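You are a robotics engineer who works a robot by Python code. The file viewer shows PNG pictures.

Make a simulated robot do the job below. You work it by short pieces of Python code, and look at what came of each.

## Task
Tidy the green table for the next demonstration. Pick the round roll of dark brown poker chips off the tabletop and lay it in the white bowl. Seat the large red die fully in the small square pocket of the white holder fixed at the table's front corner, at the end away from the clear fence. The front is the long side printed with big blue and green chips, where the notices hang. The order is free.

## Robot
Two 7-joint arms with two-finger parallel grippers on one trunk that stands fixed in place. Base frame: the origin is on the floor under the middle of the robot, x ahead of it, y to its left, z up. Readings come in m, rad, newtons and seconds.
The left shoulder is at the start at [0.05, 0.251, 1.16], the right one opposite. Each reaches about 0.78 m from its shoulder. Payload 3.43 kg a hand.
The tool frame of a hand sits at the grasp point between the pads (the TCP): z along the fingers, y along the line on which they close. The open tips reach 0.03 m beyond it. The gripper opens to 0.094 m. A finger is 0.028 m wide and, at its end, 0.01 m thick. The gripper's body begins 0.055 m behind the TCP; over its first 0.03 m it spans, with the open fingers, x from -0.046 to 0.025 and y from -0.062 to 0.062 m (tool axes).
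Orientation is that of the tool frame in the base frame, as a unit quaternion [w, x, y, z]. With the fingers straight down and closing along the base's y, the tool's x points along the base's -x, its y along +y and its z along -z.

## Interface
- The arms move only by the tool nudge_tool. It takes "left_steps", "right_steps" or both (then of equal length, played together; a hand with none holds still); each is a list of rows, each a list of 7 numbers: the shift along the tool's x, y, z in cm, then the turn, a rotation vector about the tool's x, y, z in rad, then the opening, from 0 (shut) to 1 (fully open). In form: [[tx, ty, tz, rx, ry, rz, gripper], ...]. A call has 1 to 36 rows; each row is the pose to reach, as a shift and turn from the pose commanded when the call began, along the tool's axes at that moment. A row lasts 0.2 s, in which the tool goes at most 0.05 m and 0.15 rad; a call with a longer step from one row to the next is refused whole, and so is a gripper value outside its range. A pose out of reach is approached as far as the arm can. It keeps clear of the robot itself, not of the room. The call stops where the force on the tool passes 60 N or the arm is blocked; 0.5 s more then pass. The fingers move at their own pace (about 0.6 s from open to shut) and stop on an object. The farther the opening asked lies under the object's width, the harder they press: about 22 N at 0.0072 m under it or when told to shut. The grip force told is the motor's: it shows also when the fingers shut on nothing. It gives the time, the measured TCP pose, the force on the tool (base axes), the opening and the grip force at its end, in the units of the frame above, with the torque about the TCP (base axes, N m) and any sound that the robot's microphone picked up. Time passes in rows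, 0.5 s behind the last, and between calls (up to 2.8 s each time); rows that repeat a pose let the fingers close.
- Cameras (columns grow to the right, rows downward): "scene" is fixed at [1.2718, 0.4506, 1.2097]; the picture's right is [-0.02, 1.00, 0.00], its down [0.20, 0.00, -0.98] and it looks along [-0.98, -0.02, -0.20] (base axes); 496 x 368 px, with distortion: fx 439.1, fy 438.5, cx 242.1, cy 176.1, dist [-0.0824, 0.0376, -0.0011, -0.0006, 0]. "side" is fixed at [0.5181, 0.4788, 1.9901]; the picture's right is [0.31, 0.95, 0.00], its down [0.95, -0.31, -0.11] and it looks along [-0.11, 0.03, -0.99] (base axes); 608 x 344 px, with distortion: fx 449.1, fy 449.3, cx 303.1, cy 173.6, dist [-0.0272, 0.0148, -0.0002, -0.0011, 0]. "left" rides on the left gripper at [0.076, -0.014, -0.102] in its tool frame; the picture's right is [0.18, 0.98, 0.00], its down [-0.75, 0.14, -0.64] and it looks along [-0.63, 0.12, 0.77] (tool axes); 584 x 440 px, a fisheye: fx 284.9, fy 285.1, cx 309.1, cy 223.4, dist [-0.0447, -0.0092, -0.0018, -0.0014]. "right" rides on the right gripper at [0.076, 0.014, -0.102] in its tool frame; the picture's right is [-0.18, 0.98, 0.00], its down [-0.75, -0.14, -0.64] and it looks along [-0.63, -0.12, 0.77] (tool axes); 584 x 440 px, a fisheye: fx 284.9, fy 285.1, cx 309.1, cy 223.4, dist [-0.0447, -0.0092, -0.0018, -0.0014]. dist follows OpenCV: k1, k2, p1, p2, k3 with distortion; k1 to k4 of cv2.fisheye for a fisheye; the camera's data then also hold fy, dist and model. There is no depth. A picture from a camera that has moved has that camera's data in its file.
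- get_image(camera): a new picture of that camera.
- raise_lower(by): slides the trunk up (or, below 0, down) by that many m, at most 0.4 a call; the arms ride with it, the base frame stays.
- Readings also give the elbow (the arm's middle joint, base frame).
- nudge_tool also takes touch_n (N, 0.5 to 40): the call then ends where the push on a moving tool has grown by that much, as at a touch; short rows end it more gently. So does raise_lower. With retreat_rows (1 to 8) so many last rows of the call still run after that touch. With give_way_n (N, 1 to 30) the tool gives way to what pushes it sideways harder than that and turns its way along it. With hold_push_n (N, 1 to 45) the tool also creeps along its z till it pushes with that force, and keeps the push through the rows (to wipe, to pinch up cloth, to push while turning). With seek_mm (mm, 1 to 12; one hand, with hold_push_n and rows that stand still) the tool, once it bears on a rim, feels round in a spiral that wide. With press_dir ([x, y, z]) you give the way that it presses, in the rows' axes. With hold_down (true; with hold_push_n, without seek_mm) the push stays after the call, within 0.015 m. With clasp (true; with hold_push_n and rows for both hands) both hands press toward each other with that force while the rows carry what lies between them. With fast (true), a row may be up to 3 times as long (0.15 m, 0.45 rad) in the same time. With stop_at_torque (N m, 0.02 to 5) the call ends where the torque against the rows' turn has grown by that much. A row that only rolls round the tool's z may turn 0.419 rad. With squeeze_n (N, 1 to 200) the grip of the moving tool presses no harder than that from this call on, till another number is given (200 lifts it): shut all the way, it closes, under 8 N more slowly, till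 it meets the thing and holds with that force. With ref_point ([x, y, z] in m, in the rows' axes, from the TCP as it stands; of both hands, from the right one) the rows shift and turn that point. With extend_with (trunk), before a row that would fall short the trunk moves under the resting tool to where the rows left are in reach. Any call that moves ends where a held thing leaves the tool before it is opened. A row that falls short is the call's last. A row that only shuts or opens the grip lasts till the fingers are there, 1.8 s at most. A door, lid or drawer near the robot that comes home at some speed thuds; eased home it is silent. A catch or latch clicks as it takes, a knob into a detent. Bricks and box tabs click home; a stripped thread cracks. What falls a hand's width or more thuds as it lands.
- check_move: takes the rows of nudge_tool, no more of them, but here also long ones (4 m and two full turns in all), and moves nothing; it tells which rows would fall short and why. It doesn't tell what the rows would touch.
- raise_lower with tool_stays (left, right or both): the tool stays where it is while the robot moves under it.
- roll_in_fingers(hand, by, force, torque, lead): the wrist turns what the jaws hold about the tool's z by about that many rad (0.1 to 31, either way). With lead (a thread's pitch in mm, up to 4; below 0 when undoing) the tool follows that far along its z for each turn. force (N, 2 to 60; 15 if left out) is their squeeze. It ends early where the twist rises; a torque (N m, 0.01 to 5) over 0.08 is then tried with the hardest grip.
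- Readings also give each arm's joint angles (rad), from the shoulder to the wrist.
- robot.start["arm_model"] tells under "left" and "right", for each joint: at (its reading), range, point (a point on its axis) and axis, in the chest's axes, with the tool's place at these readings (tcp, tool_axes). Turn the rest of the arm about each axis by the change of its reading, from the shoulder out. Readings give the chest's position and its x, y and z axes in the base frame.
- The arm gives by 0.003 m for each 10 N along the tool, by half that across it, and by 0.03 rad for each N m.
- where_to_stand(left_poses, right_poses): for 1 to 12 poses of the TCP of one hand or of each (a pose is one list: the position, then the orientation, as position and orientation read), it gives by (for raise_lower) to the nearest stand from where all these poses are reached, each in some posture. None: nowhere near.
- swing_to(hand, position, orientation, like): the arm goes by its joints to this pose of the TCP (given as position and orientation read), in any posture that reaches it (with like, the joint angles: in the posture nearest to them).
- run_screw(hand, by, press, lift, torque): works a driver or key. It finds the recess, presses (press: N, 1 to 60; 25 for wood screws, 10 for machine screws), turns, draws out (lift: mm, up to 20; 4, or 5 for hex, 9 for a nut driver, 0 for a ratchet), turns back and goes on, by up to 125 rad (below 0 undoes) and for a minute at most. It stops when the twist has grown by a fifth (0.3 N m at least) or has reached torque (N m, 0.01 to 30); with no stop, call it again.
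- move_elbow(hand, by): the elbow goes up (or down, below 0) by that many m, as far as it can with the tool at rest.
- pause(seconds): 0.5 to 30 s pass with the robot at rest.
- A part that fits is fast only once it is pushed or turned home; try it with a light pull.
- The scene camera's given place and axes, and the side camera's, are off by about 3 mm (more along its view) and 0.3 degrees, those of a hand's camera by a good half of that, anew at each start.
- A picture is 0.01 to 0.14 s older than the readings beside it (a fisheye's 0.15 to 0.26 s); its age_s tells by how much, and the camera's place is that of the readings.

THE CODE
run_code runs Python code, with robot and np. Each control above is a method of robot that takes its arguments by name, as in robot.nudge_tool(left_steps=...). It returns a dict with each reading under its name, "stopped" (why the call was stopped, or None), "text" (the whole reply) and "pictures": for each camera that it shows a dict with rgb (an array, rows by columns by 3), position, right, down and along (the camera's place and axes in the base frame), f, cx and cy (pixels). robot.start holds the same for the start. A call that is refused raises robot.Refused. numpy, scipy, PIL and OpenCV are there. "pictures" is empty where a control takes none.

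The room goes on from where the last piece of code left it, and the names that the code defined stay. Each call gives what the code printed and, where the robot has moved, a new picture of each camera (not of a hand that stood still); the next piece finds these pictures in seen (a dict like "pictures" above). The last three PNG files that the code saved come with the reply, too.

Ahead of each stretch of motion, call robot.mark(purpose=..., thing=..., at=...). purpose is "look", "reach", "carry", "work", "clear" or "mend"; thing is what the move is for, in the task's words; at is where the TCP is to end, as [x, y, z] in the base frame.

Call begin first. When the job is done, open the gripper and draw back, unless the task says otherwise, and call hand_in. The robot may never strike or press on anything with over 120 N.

Request:
begin()

```text
The code runs in /workdir/runs/start0.
t: 0.0
left_position: [0.292, 0.446, 1.1857]
left_orientation: [0.0, -0.001, 1.0, 0.0]
left_force: [0.3, 0.1, 0.1]
left_ft_torque: [0.02, -0.01, 0.01]
left_width: 0.0939
left_grip_force: 0.0
left_joint angles: [0.346, 2.094, 0.028, 1.873, 2.175, -1.777, 0.279]
left_elbow: [0.0173, 0.513, 1.3077]
right_position: [0.2773, 0.0245, 1.2384]
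right_orientation: [0.0, 0.0, 1.0, 0.0]
right_force: [1.1, -0.8, 0.0]
right_ft_torque: [0.01, -0.02, -0.01]
right_width: 0.094
right_grip_force: 0.1
right_joint angles: [2.114, 0.033, -1.194, 1.545, -1.0, 1.922, -1.421]
right_elbow: [0.3013, -0.2419, 1.3196]
trunk travel left (down, up): [-0.375, 0.057]
chest position: [0.0005, -0.0001, 1.1599]
chest axes: [[1.0, -0.0002, 0.0], [0.0002, 1.0, 0.0], [0.0, 0.0, 1.0]]
at 0 s; pictures: scene, right, left, side
```

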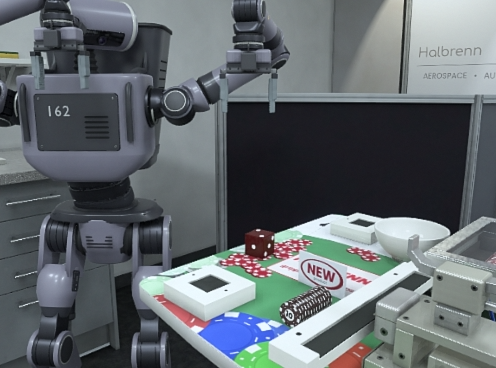

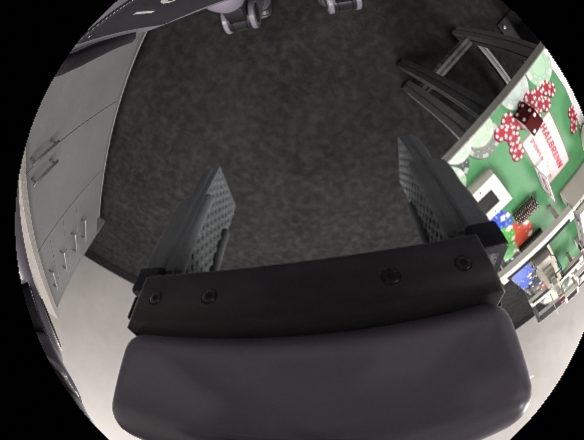

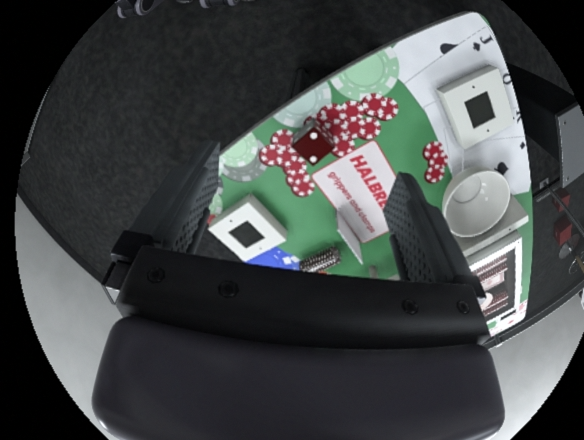

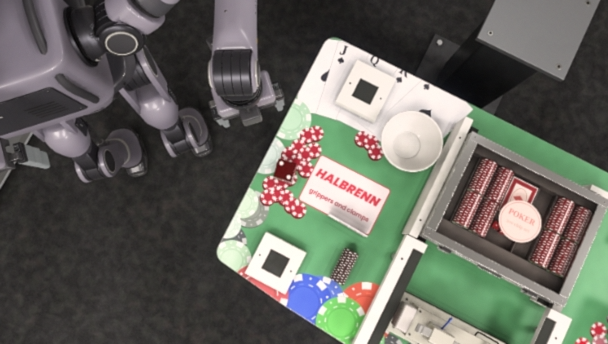

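```python
import cv2, json
from PIL import Image
P = robot.start['pictures']
for k,v in P.items():
    print(k, {a:(b if a!='rgb' else b.shape) for a,b in v.items()})
print({k:v for k,v in robot.start.items() if k not in ('pictures','text')})
def crop(img, box, s, name, grid=True):
    x0,y0,x1,y1 = box
    c = img[y0:y1, x0:x1]
    c = cv2.resize(c, None, fx=s, fy=s, interpolation=cv2.INTER_CUBIC)
    c = np.ascontiguousarray(c)
    if grid:
        st = 10 if (x1-x0)<200 else 20
        for x in range((x0//st+1)*st, x1, st):
            X = int(round((x-x0+0.5)*s))
            cv2.line(c,(X,0),(X,8),(255,255,0),1)
            cv2.putText(c,str(x),(X-12,20),cv2.FONT_HERSHEY_SIMPLEX,0.38,(255,255,0),1)
        for y in range((y0//st+1)*st, y1, st):
            Y = int(round((y-y0+0.5)*s))
            cv2.line(c,(0,Y),(8,Y),(255,255,0),1)
            cv2.putText(c,str(y),(10,Y+4),cv2.FONT_HERSHEY_SIMPLEX,0.38,(255,255,0),1)
    Image.fromarray(c).save(name)
crop(P['scene']['rgb'],(130,190,496,368),4,'a.png')
crop(P['side']['rgb'],(200,20,500,344),4,'b.png')
crop(P['left']['rgb'],(190,0,584,340),3,'c.png')
```

```text
scene {'position': array([1.2718, 0.4506, 1.2097]), 'right': array([-0.0162,  0.9999,  0.    ]), 'down': array([ 0.2047,  0.0033, -0.9788]), 'along': array([-0.9787, -0.0158, -0.2047]), 'f': 439.1, 'cx': 242.1, 'cy': 176.1, 'fy': 438.5, 'dist': array([-0.0824,  0.0376, -0.0011, -0.0006,  0.    ]), 'model': 'radial', 'age_s': 0.047, 'rgb': (368, 496, 3)}
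right {'position': array([0.2022, 0.0382, 1.3411]), 'right': array([ 1.854e-01,  9.827e-01, -3.000e-04]), 'down': array([ 0.7531, -0.1419,  0.6424]), 'along': array([ 0.6312, -0.1192, -0.7664]), 'f': 284.9, 'cx': 309.1, 'cy': 223.4, 'fy': 285.1, 'dist': array([-0.0447, -0.0092, -0.0018, -0.0014]), 'model': 'fisheye', 'age_s': 0.19, 'rgb': (440, 584, 3)}
left {'position': array([0.2175, 0.4333, 1.2904]), 'right': array([-1.819e-01,  9.833e-01, -7.000e-04]), 'down': array([0.7538, 0.1399, 0.6421]), 'along': array([ 0.6314,  0.1163, -0.7667]), 'f': 284.9, 'cx': 309.1, 'cy': 223.4, 'fy': 285.1, 'dist': array([-0.0447, -0.0092, -0.0018, -0.0014]), 'model': 'fisheye', 'age_s': 0.234, 'rgb': (440, 584, 3)}
side {'position': array([0.5181, 0.4788, 1.9901]), 'right': array([0.3074, 0.9516, 0.    ]), 'down': array([ 0.9457, -0.3054, -0.1114]), 'along': array([-0.106 ,  0.0342, -0.9938]), 'f': 449.1, 'cx': 303.1, 'cy': 173.6, 'fy': 449.3, 'dist': array([-0.0272,  0.0148, -0.0002, -0.0011,  0.    ]), 'model': 'radial', 'age_s': 0.039, 'rgb': (344, 608, 3)}
{'stopped': None, 't': 0.0, 'left_position': [0.292, 0.446, 1.1857], 'left_orientation': [0.0, -0.001, 1.0, 0.0], 'left_force': [0.3, 0.1, 0.1], 'left_ft_torque': [0.02, -0.01, 0.01], 'left_width': 0.0939, 'left_grip_force': 0.0, 'left_joint angles': [0.346, 2.094, 0.028, 1.873, 2.175, -1.777, 0.279], 'left_elbow': [0.0173, 0.513, 1.3077], 'right_position': [0.2773, 0.0245, 1.2384], 'right_orientation': [0.0, 0.0, 1.0, 0.0], 'right_force': [1.1, -0.8, 0.0], 'right_ft_torque': [0.01, -0.02, -0.01], 'right_width': 0.094, 'right_grip_force': 0.1, 'right_joint angles': [2.114, 0.033, -1.194, 1.545, -1.0, 1.922, -1.421], 'right_elbow': [0.3013, -0.2419, 1.3196], 'trunk travel left (down, up)': [-0.375, 0.057], 'chest position': [0.0005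, -0.0001, 1.1599], 'chest axes': [[1.0, -0.0002, 0.0], [0.0002, 1.0, 0.0], [0.0, 0.0, 1.0]], 'arm_model': {'left': {'at': [0.3454, 2.09387, 0.02723, 1.87256, 2.17503, -1.77692, 0.2796], 'range': [[-1.15192, 2.96706], [-0.40143, 2.56563], [-2.56563, 2.56563], [0.03491, 2.51327], [-2.86234, 2.86234], [-2.00713, 2.00713], [-3.00197, 3.00197]], 'point': [[0.05, 0.1867, 0.0], [0.05, 0.2511, 0.0], [0.0349, 0.3285, 0.042], [0.0183, 0.5087, 0.1471], [0.1073, 0.5002, 0.1771], [0.2915, 0.4472, 0.2172], [0.2916, 0.4472, 0.1622]], 'axis': [[0.0, -1.0, 0.0], [0.9409, 0.0, 0.3386], [0.1692, -0.8663, -0.47], [0.3189, 0.4993, -0.8056], [-0.9407, 0.2705, -0.2047], [-0.2763, -0.9611, 0.0001], [-0.0001, 0.0001, 1.0]], 'slides': [False, False, False, False, False, False, False], 'tcp': [0.2916, 0.4472, 0.0272], 'tool_axes': [[-1.0, 0.0004, -0.0001], [0.0004, 1.0, -0.0001], [0.0001, -0.0001, -1.0]]}, 'right': {'at': [2.1129, 0.03299, -1.1945, 1.54462, -1.00077, 1.92143, -1.42017], 'range': [[-1.15192, 2.96706], [-0.40143, 2.56563], [-2.56563, 2.56563], [0.03491, 2.51327], [-2.86234, 2.86234], [-2.00713, 2.00713], [-3.00197, 3.00197]], 'point': [[0.05, -0.1867, 0.0], [0.05, -0.2511, 0.0], [0.1264, -0.2541, 0.046], [0.3015, -0.2424, 0.1601], [0.3057, -0.1579, 0.2019], [0.2781, 0.0239, 0.2693], [0.2782, 0.0239, 0.2143]], 'axis': [[0.0, -1.0, 0.0], [0.516, 0.0, -0.8566], [0.8561, -0.0329, 0.5157], [-0.4903, -0.3673, 0.7904], [-0.1409, 0.9283, 0.3441], [-0.9887, -0.15, -0.0002], [0.0001, 0.0007, -1.0]], 'slides': [False, False, False, False, False, False, False], 'tcp': [0.2782, 0.024, 0.0793], 'tool_axes': [[-1.0, 0.0001, -0.0001], [0.0001, 1.0, 0.0007], [0.0001, 0.0007, -1.0]]}}}
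at 0 s; pictures: a.png, b.png, c.png
```

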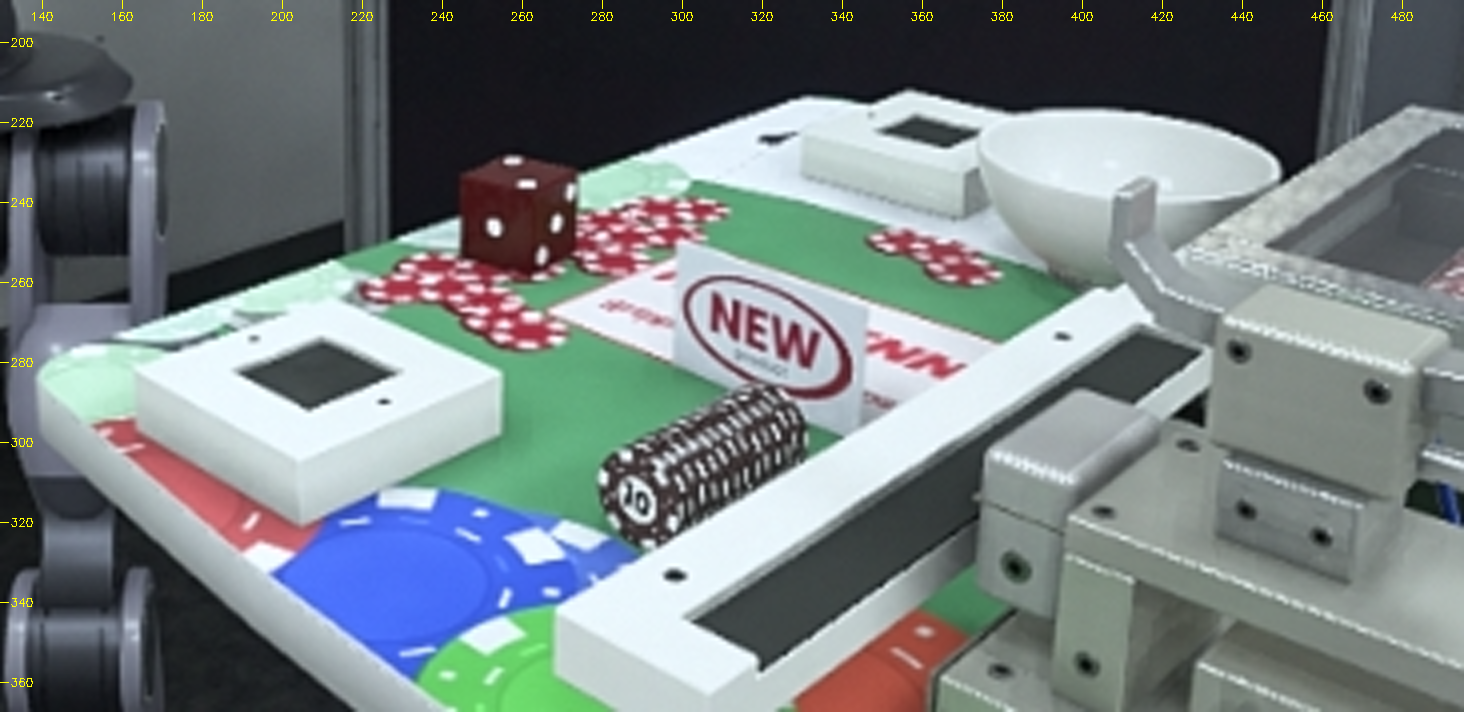

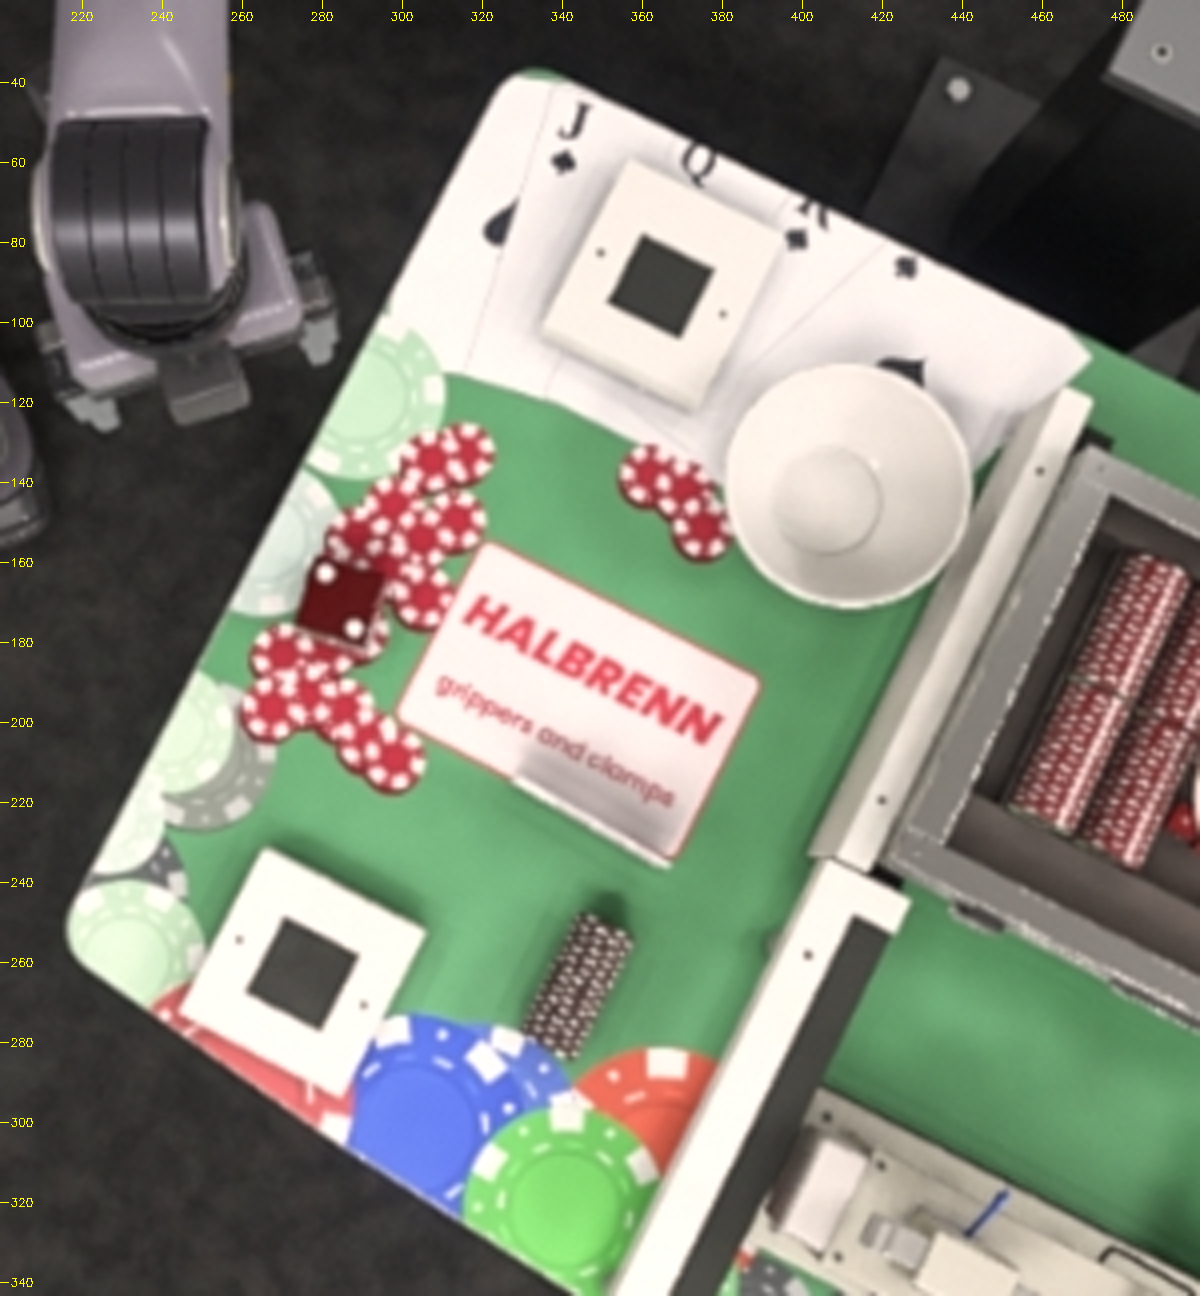

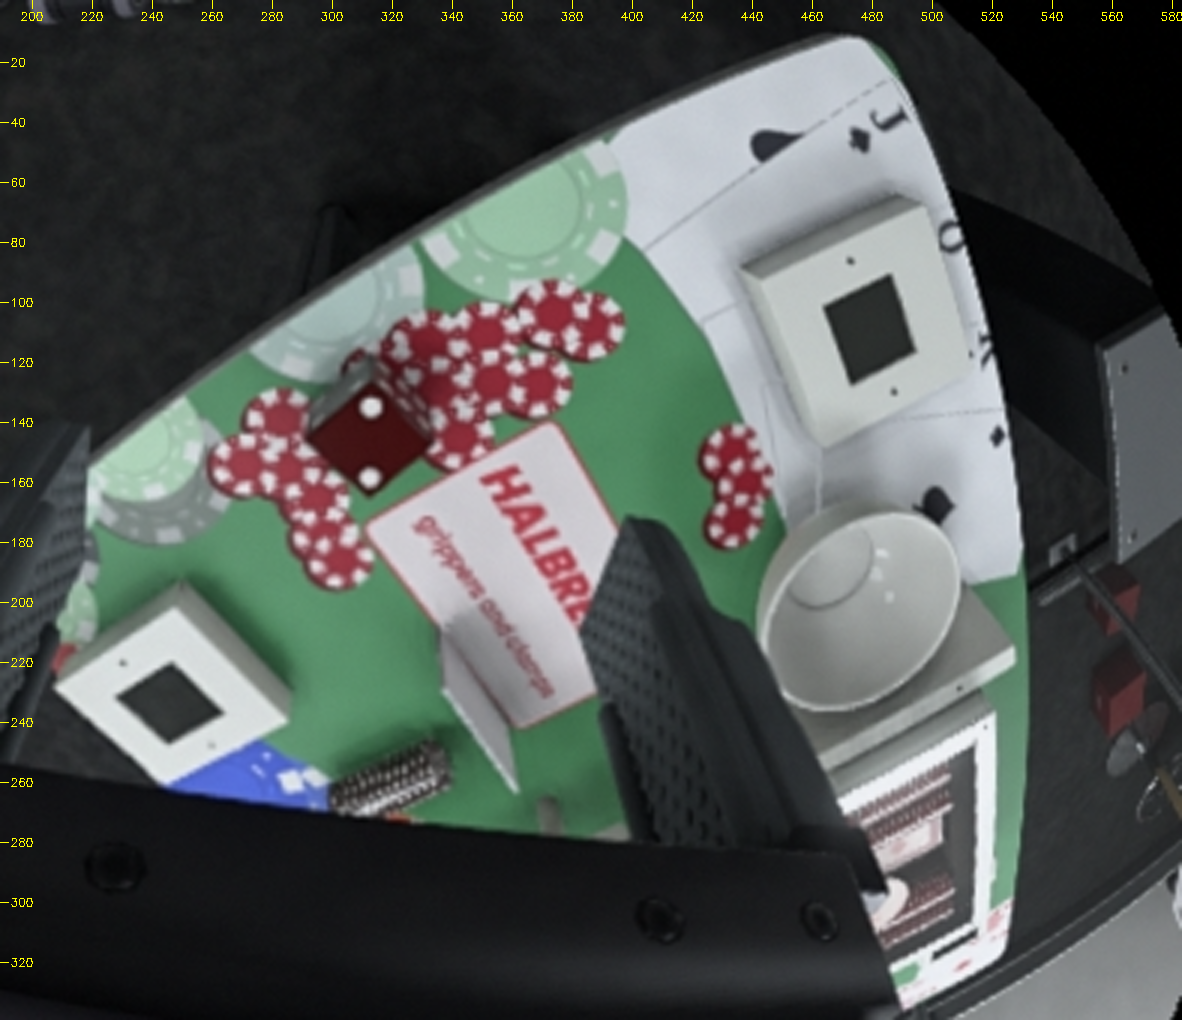

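```python
def grab(cam, n=6):
    ims=[]; 
    for i in range(n):
        r = robot.get_image(camera=cam)
        p = r['pictures'][cam]
        ims.append(p['rgb'].astype(np.float32))
    q = dict(p); q['rgb']=np.clip(np.mean(ims,0)+0.5,0,255).astype(np.uint8); q['f32']=np.mean(ims,0)
    return q
C0 = {c:grab(c,6) for c in ['scene','side','left','right']}
def Kd(c):
    return np.array([[c['f'],0,c['cx']],[0,c['fy'],c['cy']],[0,0,1.]]), np.array(c['dist'],float)
def Rc(c):
    R = np.array([c['right'],c['down'],c['along']],float).T
    u,s,vt=np.linalg.svd(R); return u@vt
def ray(c,uv):
    K,d=Kd(c); p=np.array(uv,float).reshape(-1,1,2)
    if c['model']=='fisheye': n=cv2.fisheye.undistortPoints(p,K,d.reshape(4,1))
    else: n=cv2.undistortPoints(p,K,d)
    n=n.reshape(-1,2); v=np.c_[n,np.ones(len(n))]@Rc(c).T
    v/=np.linalg.norm(v,axis=1)[:,None]
    return v[0] if np.ndim(uv)==1 else v
def proj(c,X):
    K,d=Kd(c); X=np.array(X,float); one=X.ndim==1
    Y=(X.reshape(-1,3)-c['position'])@Rc(c)
    if c['model']=='fisheye':
        r=np.hypot(Y[:,0],Y[:,1]); th=np.arctan2(r,Y[:,2])
        td=th*(1+d[0]*th**2+d[1]*th**4+d[2]*th**6+d[3]*th**8)
        uv=np.c_[K[0,0]*td*Y[:,0]/np.maximum(r,1e-9)+K[0,2],K[1,1]*td*Y[:,1]/np.maximum(r,1e-9)+K[1,2]]
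    else:
        uv=cv2.projectPoints(Y.reshape(-1,1,3),np.zeros(3),np.zeros(3),K,d)[0].reshape(-1,2)
    return uv[0] if one else uv
def onz(c,uv,z):
    v=ray(c,uv); o=np.array(c['position'])
    if v.ndim==1: return o+v*(z-o[2])/v[2]
    return o+v*((z-o[2])/v[:,2])[:,None]
def tri(obs):
    A=np.zeros((3,3));b=np.zeros(3)
    for c,uv in obs:
        v=ray(c,uv);M=np.eye(3)-np.outer(v,v);A+=M;b+=M@np.array(c['position'])
    X=np.linalg.solve(A,b)
    return X,[np.round(proj(c,X)-uv,1) for c,uv in obs]
np.set_printoptions(precision=4,suppress=True)
crop(C0['scene']['rgb'],(150,215,350,335),7,'a.png')
crop(C0['side']['rgb'],(235,145,375,305),8,'b.png')
crop(C0['left']['rgb'],(200,105,370,285),7,'c.png')
```

```text
at 0 s; pictures: a.png, b.png, c.png
```

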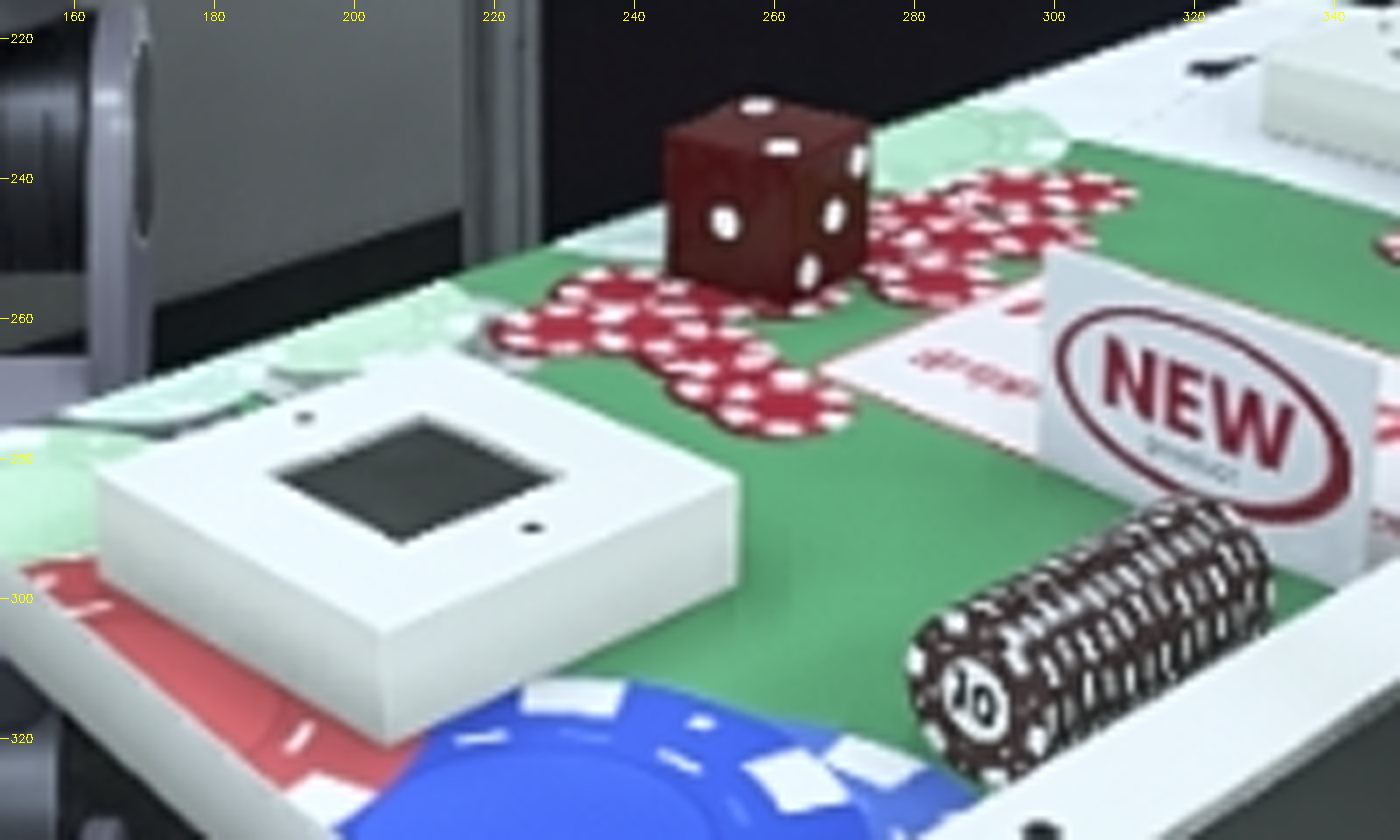

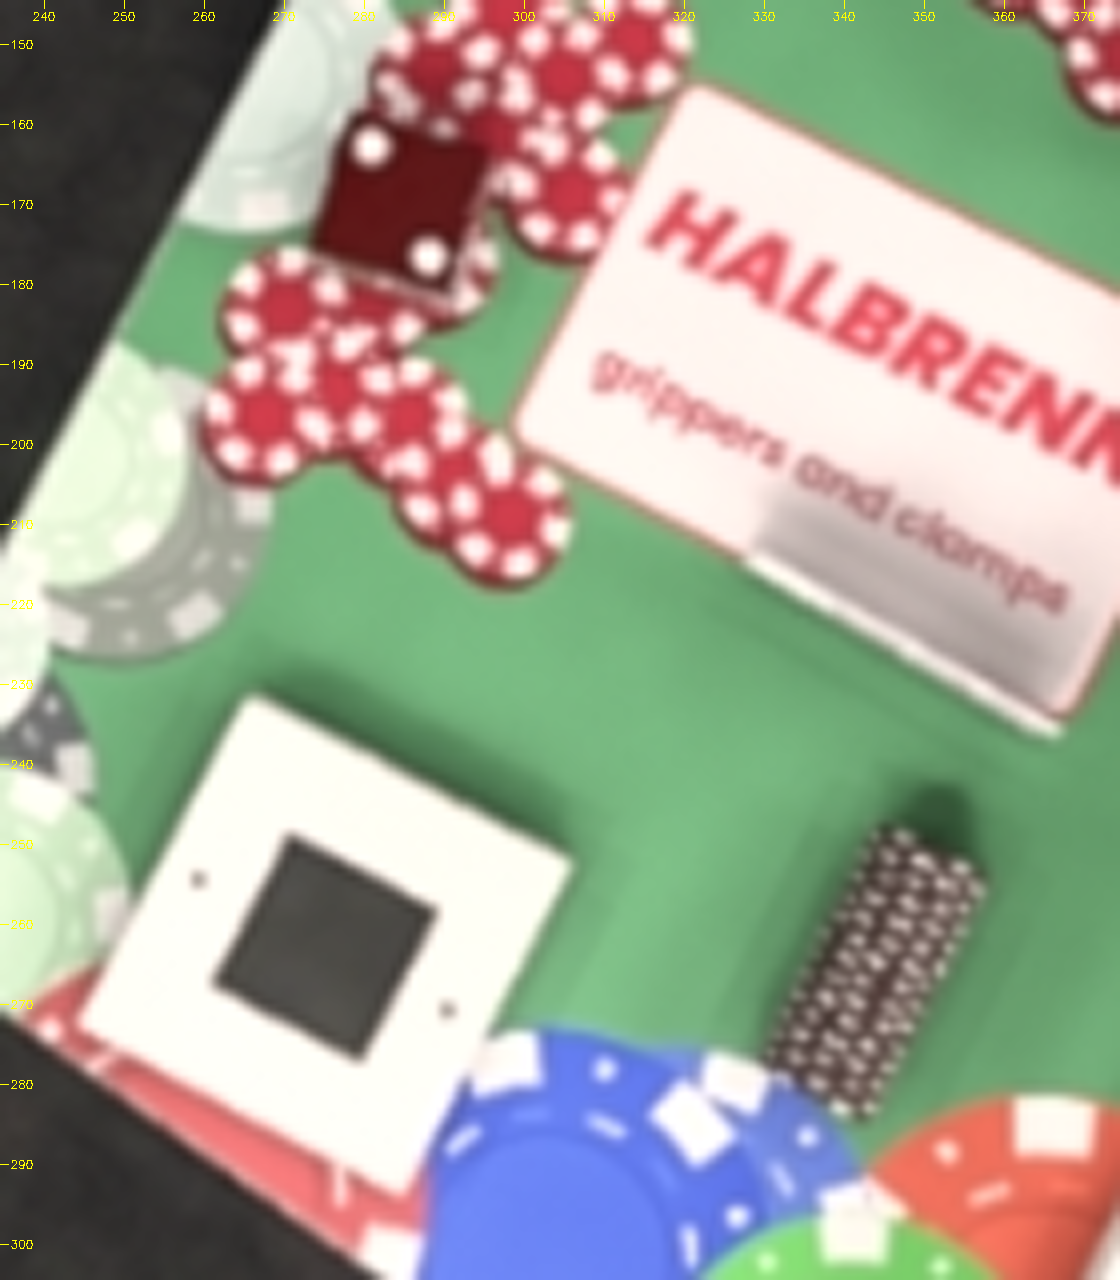

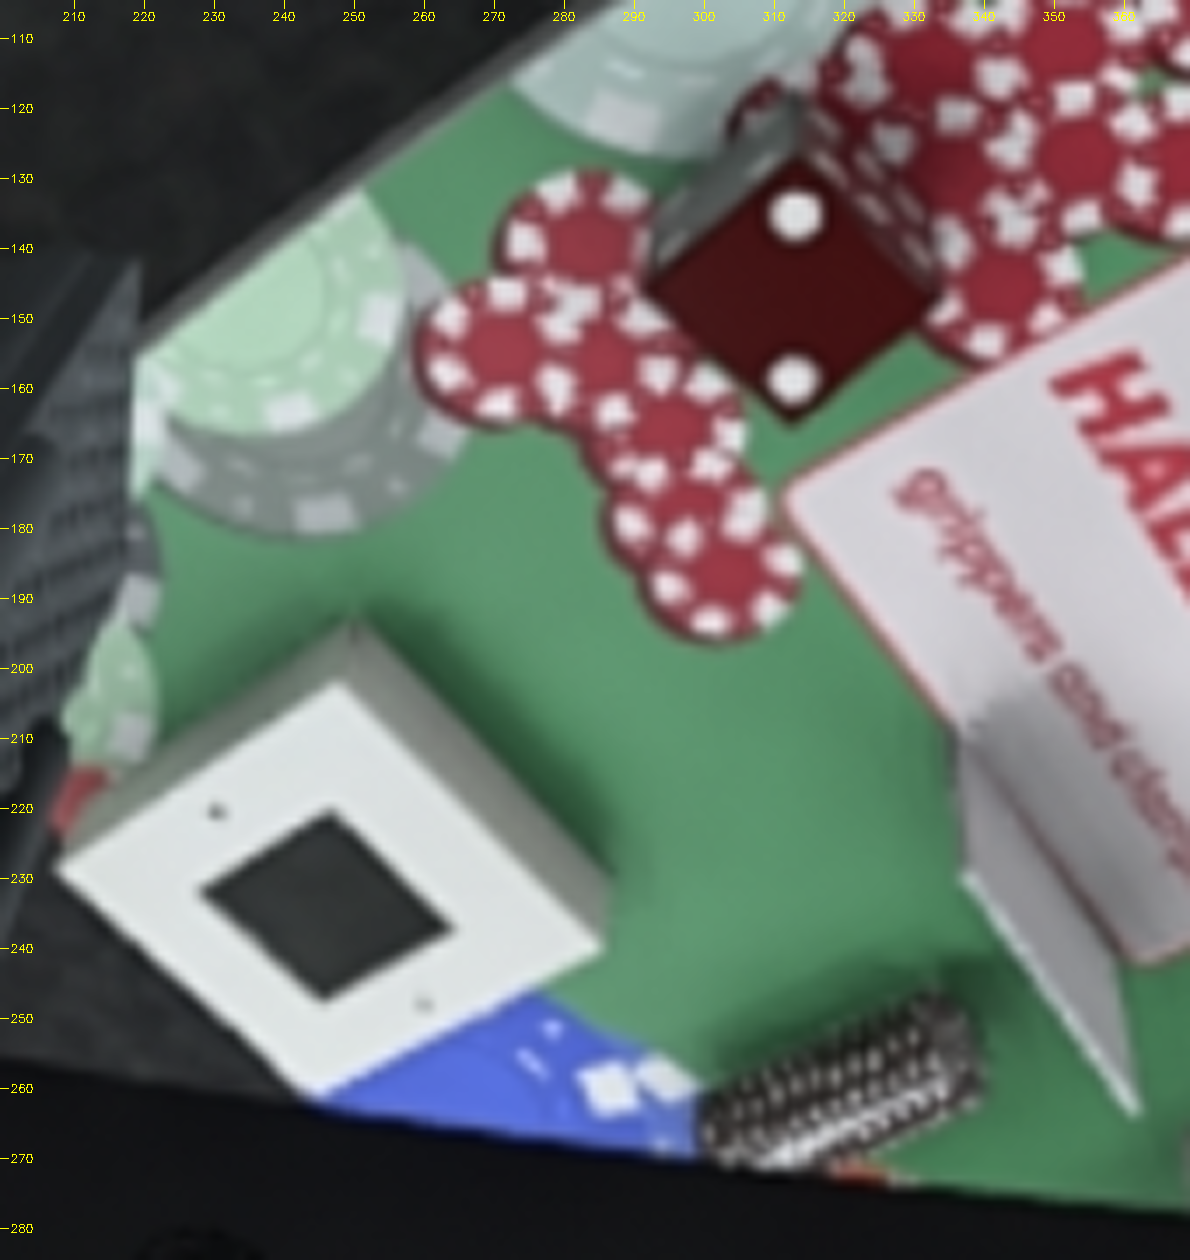

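```python
def px(o,s): return lambda X,Y: np.array([o[0]+X/s-0.5,o[1]+Y/s-0.5])
sc=px((150,215),7); sd=px((235,145),8); lf=px((200,105),7)
pts={
'HA':((441,347),(250,694),(338,682)),
'HB':((739,479),(574,860),(603,946)),
'HC':((386,629),(404,1197),(316,1100)),
'HD':((96,474),(78,1026),(54,870)),
'pa':((422,415),(290,831),(331,808)),
'pb':((567,476),(440,910),(456,930)),
'pc':((400,545),(362,1064),(324,1002)),
'pd':((268,476),(211,985),(198,891)),
's1':((305,417),(198,879),(217,811)),
's2':((532,527),(448,1010),(424,1003)),
'pip1':((758,105),(371,146),(796,215)),
'pip2':((781,147),(428,256),(793,380)),
'd1':((752,97),(352,112),(797,160)),
'd2':((872,122),(492,152),(942,297)),
'd3':((790,157),(449,295),(792,427)),
'd4':((665,132),(310,250),(647,290)),
'lab':((820,372),(512,432),(781,494)),
'chip':((785,402),(503,520),(725,570)),
'chip2':((552,332),(262,415),(494,352)),
'signL':((1045,248),(748,563),(962,877)),
'signR':((1378,368),(1060,735),(1138,1113)),
}
T={}
for k,(a,b,c) in pts.items():
    X,e=tri([(C0['scene'],sc(*a)),(C0['side'],sd(*b)),(C0['left'],lf(*c))]); T[k]=X
    X2,_=tri([(C0['scene'],sc(*a)),(C0['left'],lf(*c))])
    print(k,X,X2,e)
for s in (['HA','HB','HC','HD'],['pa','pb','pc','pd'],['d1','d2','d3','d4']):
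    for i in range(4):
        d=T[s[(i+1)%4]]-T[s[i]]; print(s[i],np.linalg.norm(d).round(4),np.degrees(np.arctan2(d[1],d[0])).round(1))
    print(np.mean([T[k] for k in s],0))
crop(C0['scene']['rgb'],(320,200,496,330),7,'a.png')
crop(C0['side']['rgb'],(340,90,480,250),8,'b.png')
crop(C0['right']['rgb'],(430,40,584,330),4,'c.png')
```

```text
HA [0.5128 0.3833 0.8881] [0.5201 0.3815 0.8874] [array([-0.2, -2.1]), array([-0.7,  2.7]), array([ 2.7, -2.9])]
HB [0.5905 0.4612 0.8876] [0.5984 0.4592 0.8873] [array([-0.1, -2.2]), array([-0.9,  2.8]), array([ 2.6, -2.5])]
HC [0.6691 0.3832 0.8896] [0.6763 0.3818 0.8897] [array([-0.8, -2.6]), array([-0.5,  2.4]), array([ 2.3, -2.2])]
HD [0.591  0.3052 0.8883] [0.5975 0.3039 0.8881] [array([-0.9, -2.6]), array([-0.4,  2.4]), array([ 2.5, -2.6])]
pa [0.5553 0.3826 0.8876] [0.5622 0.3809 0.8871] [array([ 0.2, -2. ]), array([-0.7,  2.5]), array([ 2.1, -2.6])]
pb [0.5917 0.4195 0.8886] [0.5989 0.4182 0.8883] [array([-0.4, -2.1]), array([-0.4,  2.4]), array([ 2.1, -2.4])]
pc [0.6278 0.3832 0.8884] [0.6348 0.3819 0.8883] [array([-0.2, -2.2]), array([-0.4,  2.3]), array([ 1.8, -2.3])]
pd [0.5915 0.347  0.8881] [0.5981 0.3457 0.8879] [array([-0.8, -2.3]), array([-0.4,  2.3]), array([ 2.4, -2.4])]
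s1 [0.5603 0.3525 0.8893] [0.567  0.3511 0.8889] [array([-0.5, -2.2]), array([-0.5,  2.4]), array([ 2.4, -2.6])]
s2 [0.6207 0.4127 0.8897] [0.6281 0.4113 0.8896] [array([-0.4, -2.3]), array([-0.5,  2.4]), array([ 2.1, -2.4])]
pip1 [0.3657 0.47   0.9045] [0.3712 0.4687 0.9037] [array([ 0. , -1.1]), array([-0.4,  2.4]), array([ 2.4, -2.9])]
pip2 [0.4035 0.4764 0.9047] [0.4097 0.4751 0.9038] [array([ 0.1, -1.4]), array([-0.4,  2.6]), array([ 2.2, -3. ])]
d1 [0.3539 0.468  0.9031] [0.3594 0.4668 0.9023] [array([-0.1, -1.1]), array([-0.3,  2.4]), array([ 2.5, -2.9])]
d2 [0.3788 0.5043 0.9036] [0.3844 0.5029 0.9028] [array([-0.1, -1.1]), array([-0.5,  2.5]), array([ 2.7, -2.7])]
d3 [0.4157 0.4786 0.9053] [0.4208 0.4772 0.9046] [array([ 0.1, -1.1]), array([-0.6,  2.2]), array([ 2.2, -2.3])]
d4 [0.3894 0.4423 0.9036] [0.3942 0.4407 0.9029] [array([ 0.4, -1.1]), array([-0.7,  2.2]), array([ 2.1, -2.4])]
lab [0.4594 0.4852 0.8571] [0.4655 0.4842 0.8566] [array([-0.5, -1.4]), array([-0.1,  2.4]), array([ 2.2, -2.5])]
chip [0.4841 0.4746 0.8586] [0.4894 0.4739 0.8582] [array([-0.5, -1.3]), array([-0.,  2.]), array([ 1.8, -2.1])]
chip2 [0.4309 0.4099 0.8574] [0.4377 0.4079 0.8567] [array([ 0.5, -1.7]), array([-0.8,  2.9]), array([ 2.4, -3.1])]
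signL [0.5214 0.5405 0.9197] [0.5289 0.5402 0.9189] [array([-0.4, -1.9]), array([0.3, 2.4]), array([ 1.4, -2.8])]
signR [0.5978 0.6114 0.9196] [0.6051 0.6104 0.9193] [array([ 0. , -2.1]), array([-0.2,  2.5]), array([ 1.4, -2.5])]
HA 0.11 45.1
HB 0.1107 -44.8
HC 0.1104 -135.0
HD 0.1105 135.0
[0.5908 0.3832 0.8884]
pa 0.0519 45.4
pb 0.0512 -45.1
pc 0.0513 -135.1
pd 0.0507 135.5
[0.5916 0.3831 0.8882]
d1 0.044 55.6
d2 0.0451 -34.9
d3 0.0449 -125.9
d4 0.0439 144.0
[0.3845 0.4733 0.9039]
at 0 s; pictures: a.png, b.png, c.png
```

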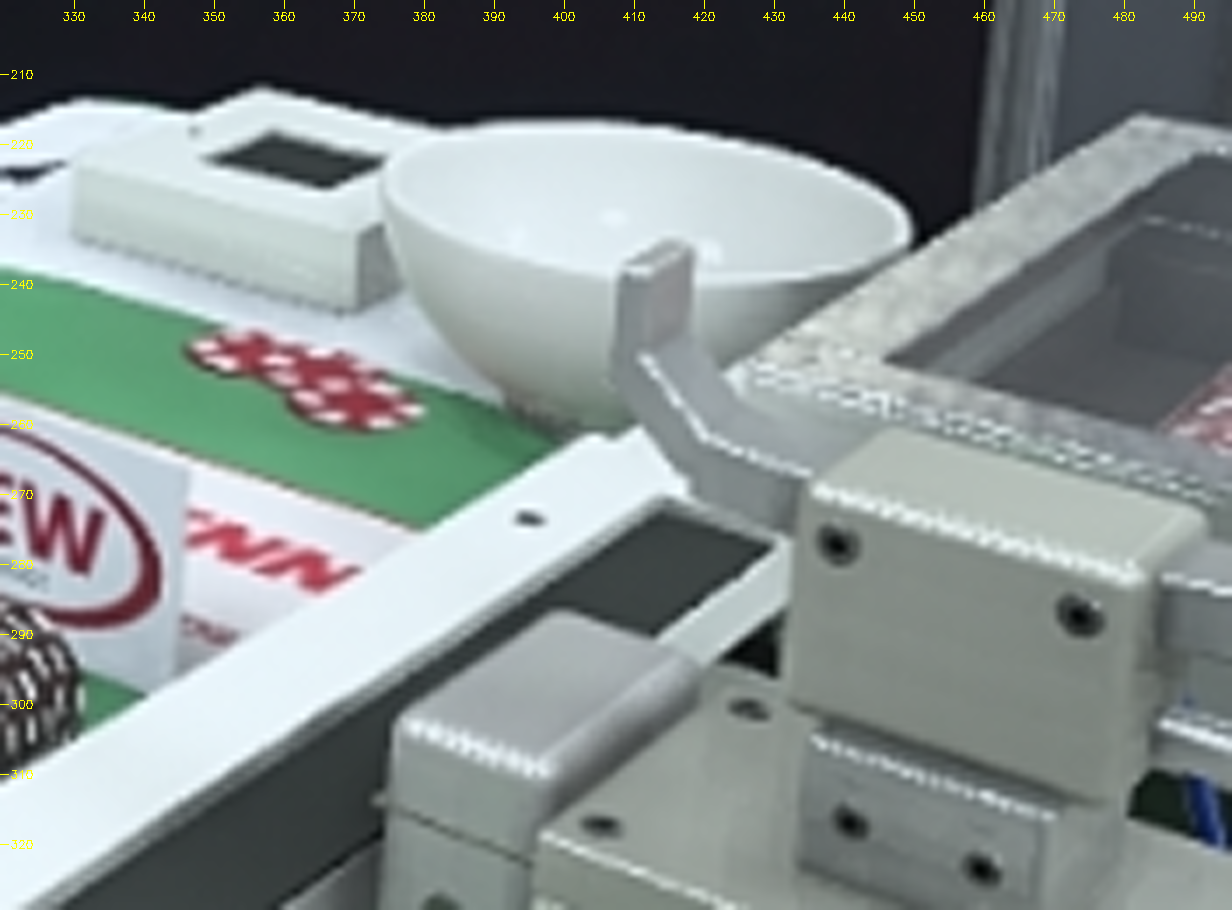

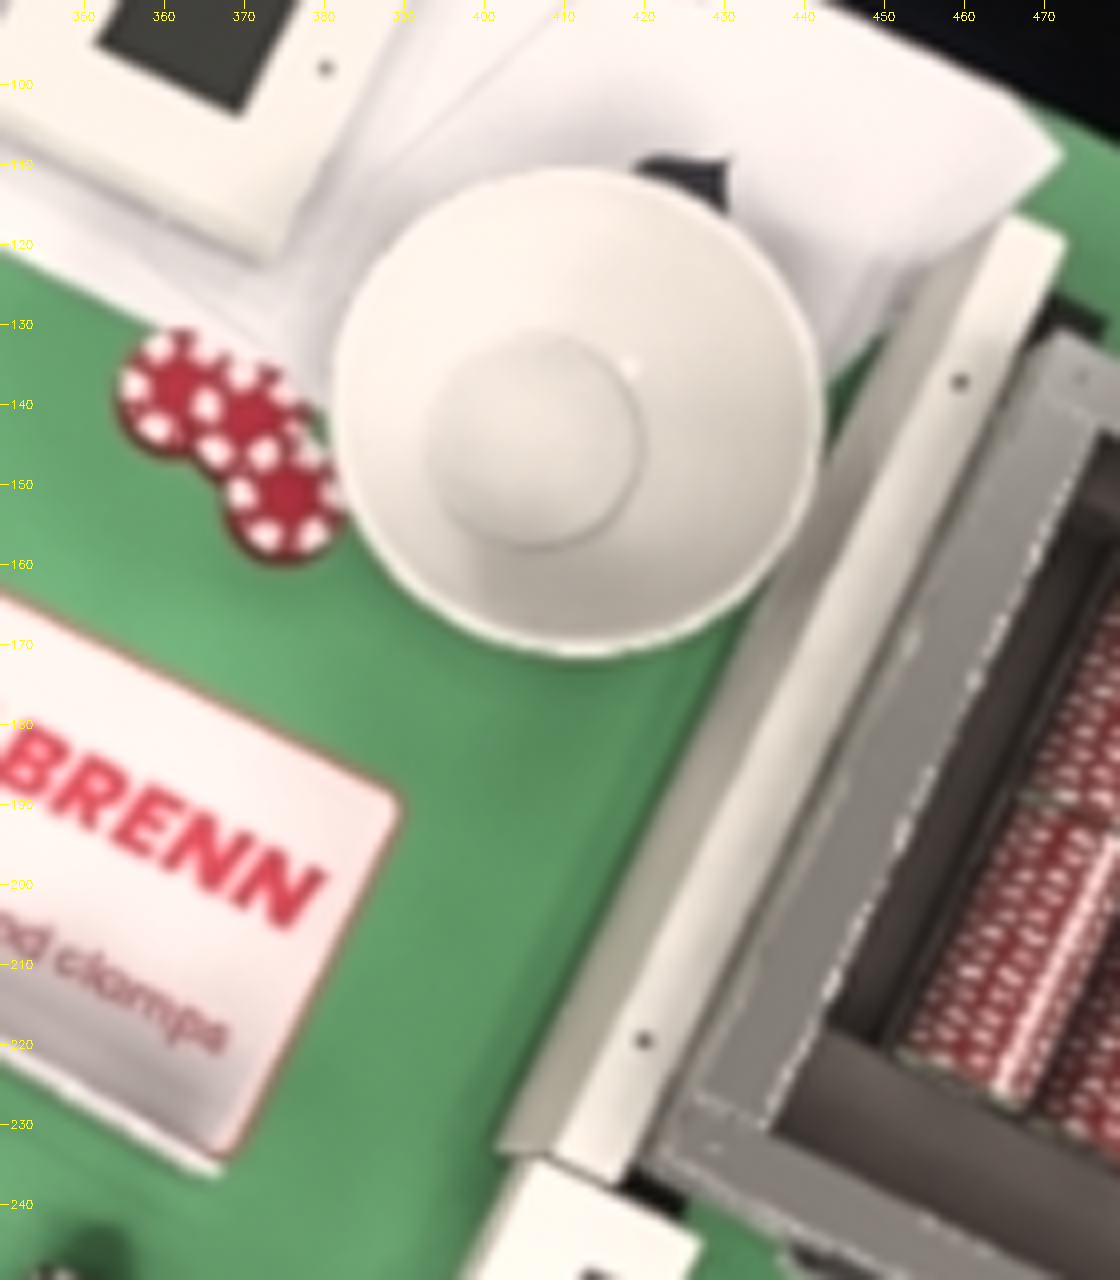

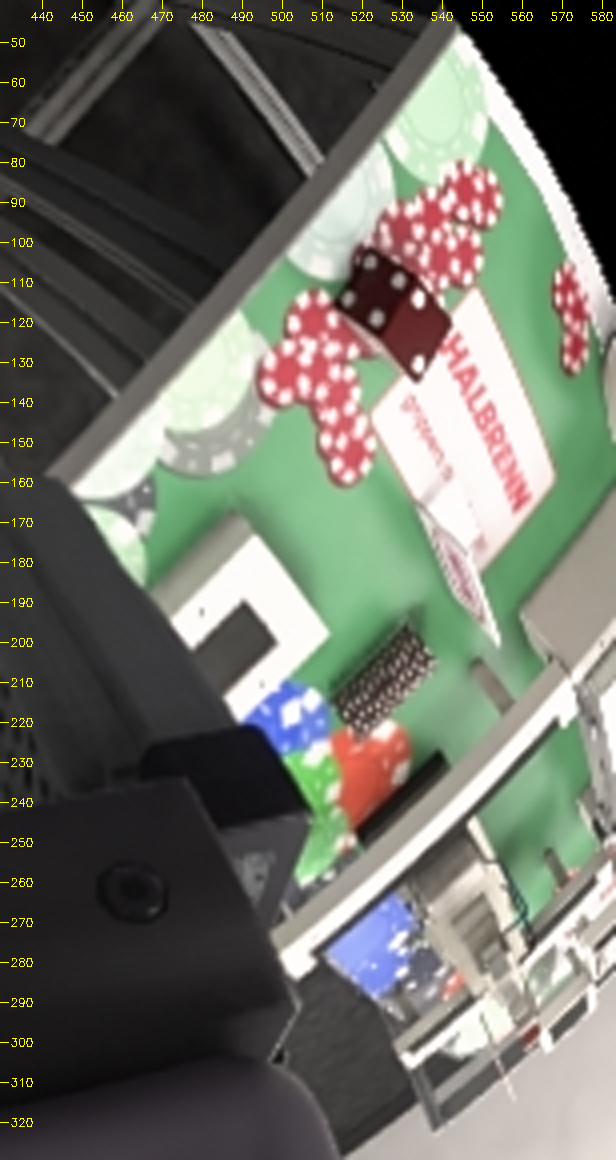

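```python
crop(C0['scene']['rgb'],(270,275,345,335),14,'a.png')
crop(C0['side']['rgb'],(320,238,370,294),18,'b.png')
crop(C0['right']['rgb'],(465,85,565,235),8,'c.png')
print(onz(C0['side'],sd(876,972),0.8775))
for q in [(876,820),(990,880),(868,1125),(755,1062)]:
    print(onz(C0['side'],sd(*q),0.8775))
sc2=px((320,200),7); sd2=px((340,90),8)
print('screw',tri([(C0['scene'],sc2(529,518)),(C0['side'],np.array([200+808/4-.5,20+955/4-.5]))]))
print('corner',tri([(C0['scene'],sc2(592,436)),(C0['side'],sd2(538,1158))]))
for z in (0.91,0.92,0.93):
    print(z,onz(C0['side'],sd2(578,413),z), np.linalg.norm(onz(C0['side'],sd2(332,410),z)-onz(C0['side'],sd2(826,410),z)))
print('bowl',tri([(C0['scene'],sc2(647,200)),(C0['side'],sd2(578,413))]))
```

```text
[0.646  0.5424 0.8775]
[0.6024 0.5569 0.8775]
[0.6304 0.5844 0.8775]
[0.6887 0.5257 0.8775]
[0.6602 0.4989 0.8775]
screw (array([0.6637, 0.671 , 0.9341]), [array([ 0.7, -0.1]), array([-0.5,  0. ])])
corner (array([0.6154, 0.7013, 0.9324]), [array([ 0.6, -0.1]), array([-0.4,  0. ])])
0.91 [0.4086 0.7934 0.91  ] 0.15164201680753525
0.92 [0.4096 0.7905 0.92  ] 0.15023805405586846
0.93 [0.4106 0.7876 0.93  ] 0.14883409130420158
bowl (array([0.4094, 0.7897, 0.9202]), [array([ 0.4, -0.1]), array([-0.3,  0. ])])
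at 0 s; pictures: a.png, b.png, c.png
```

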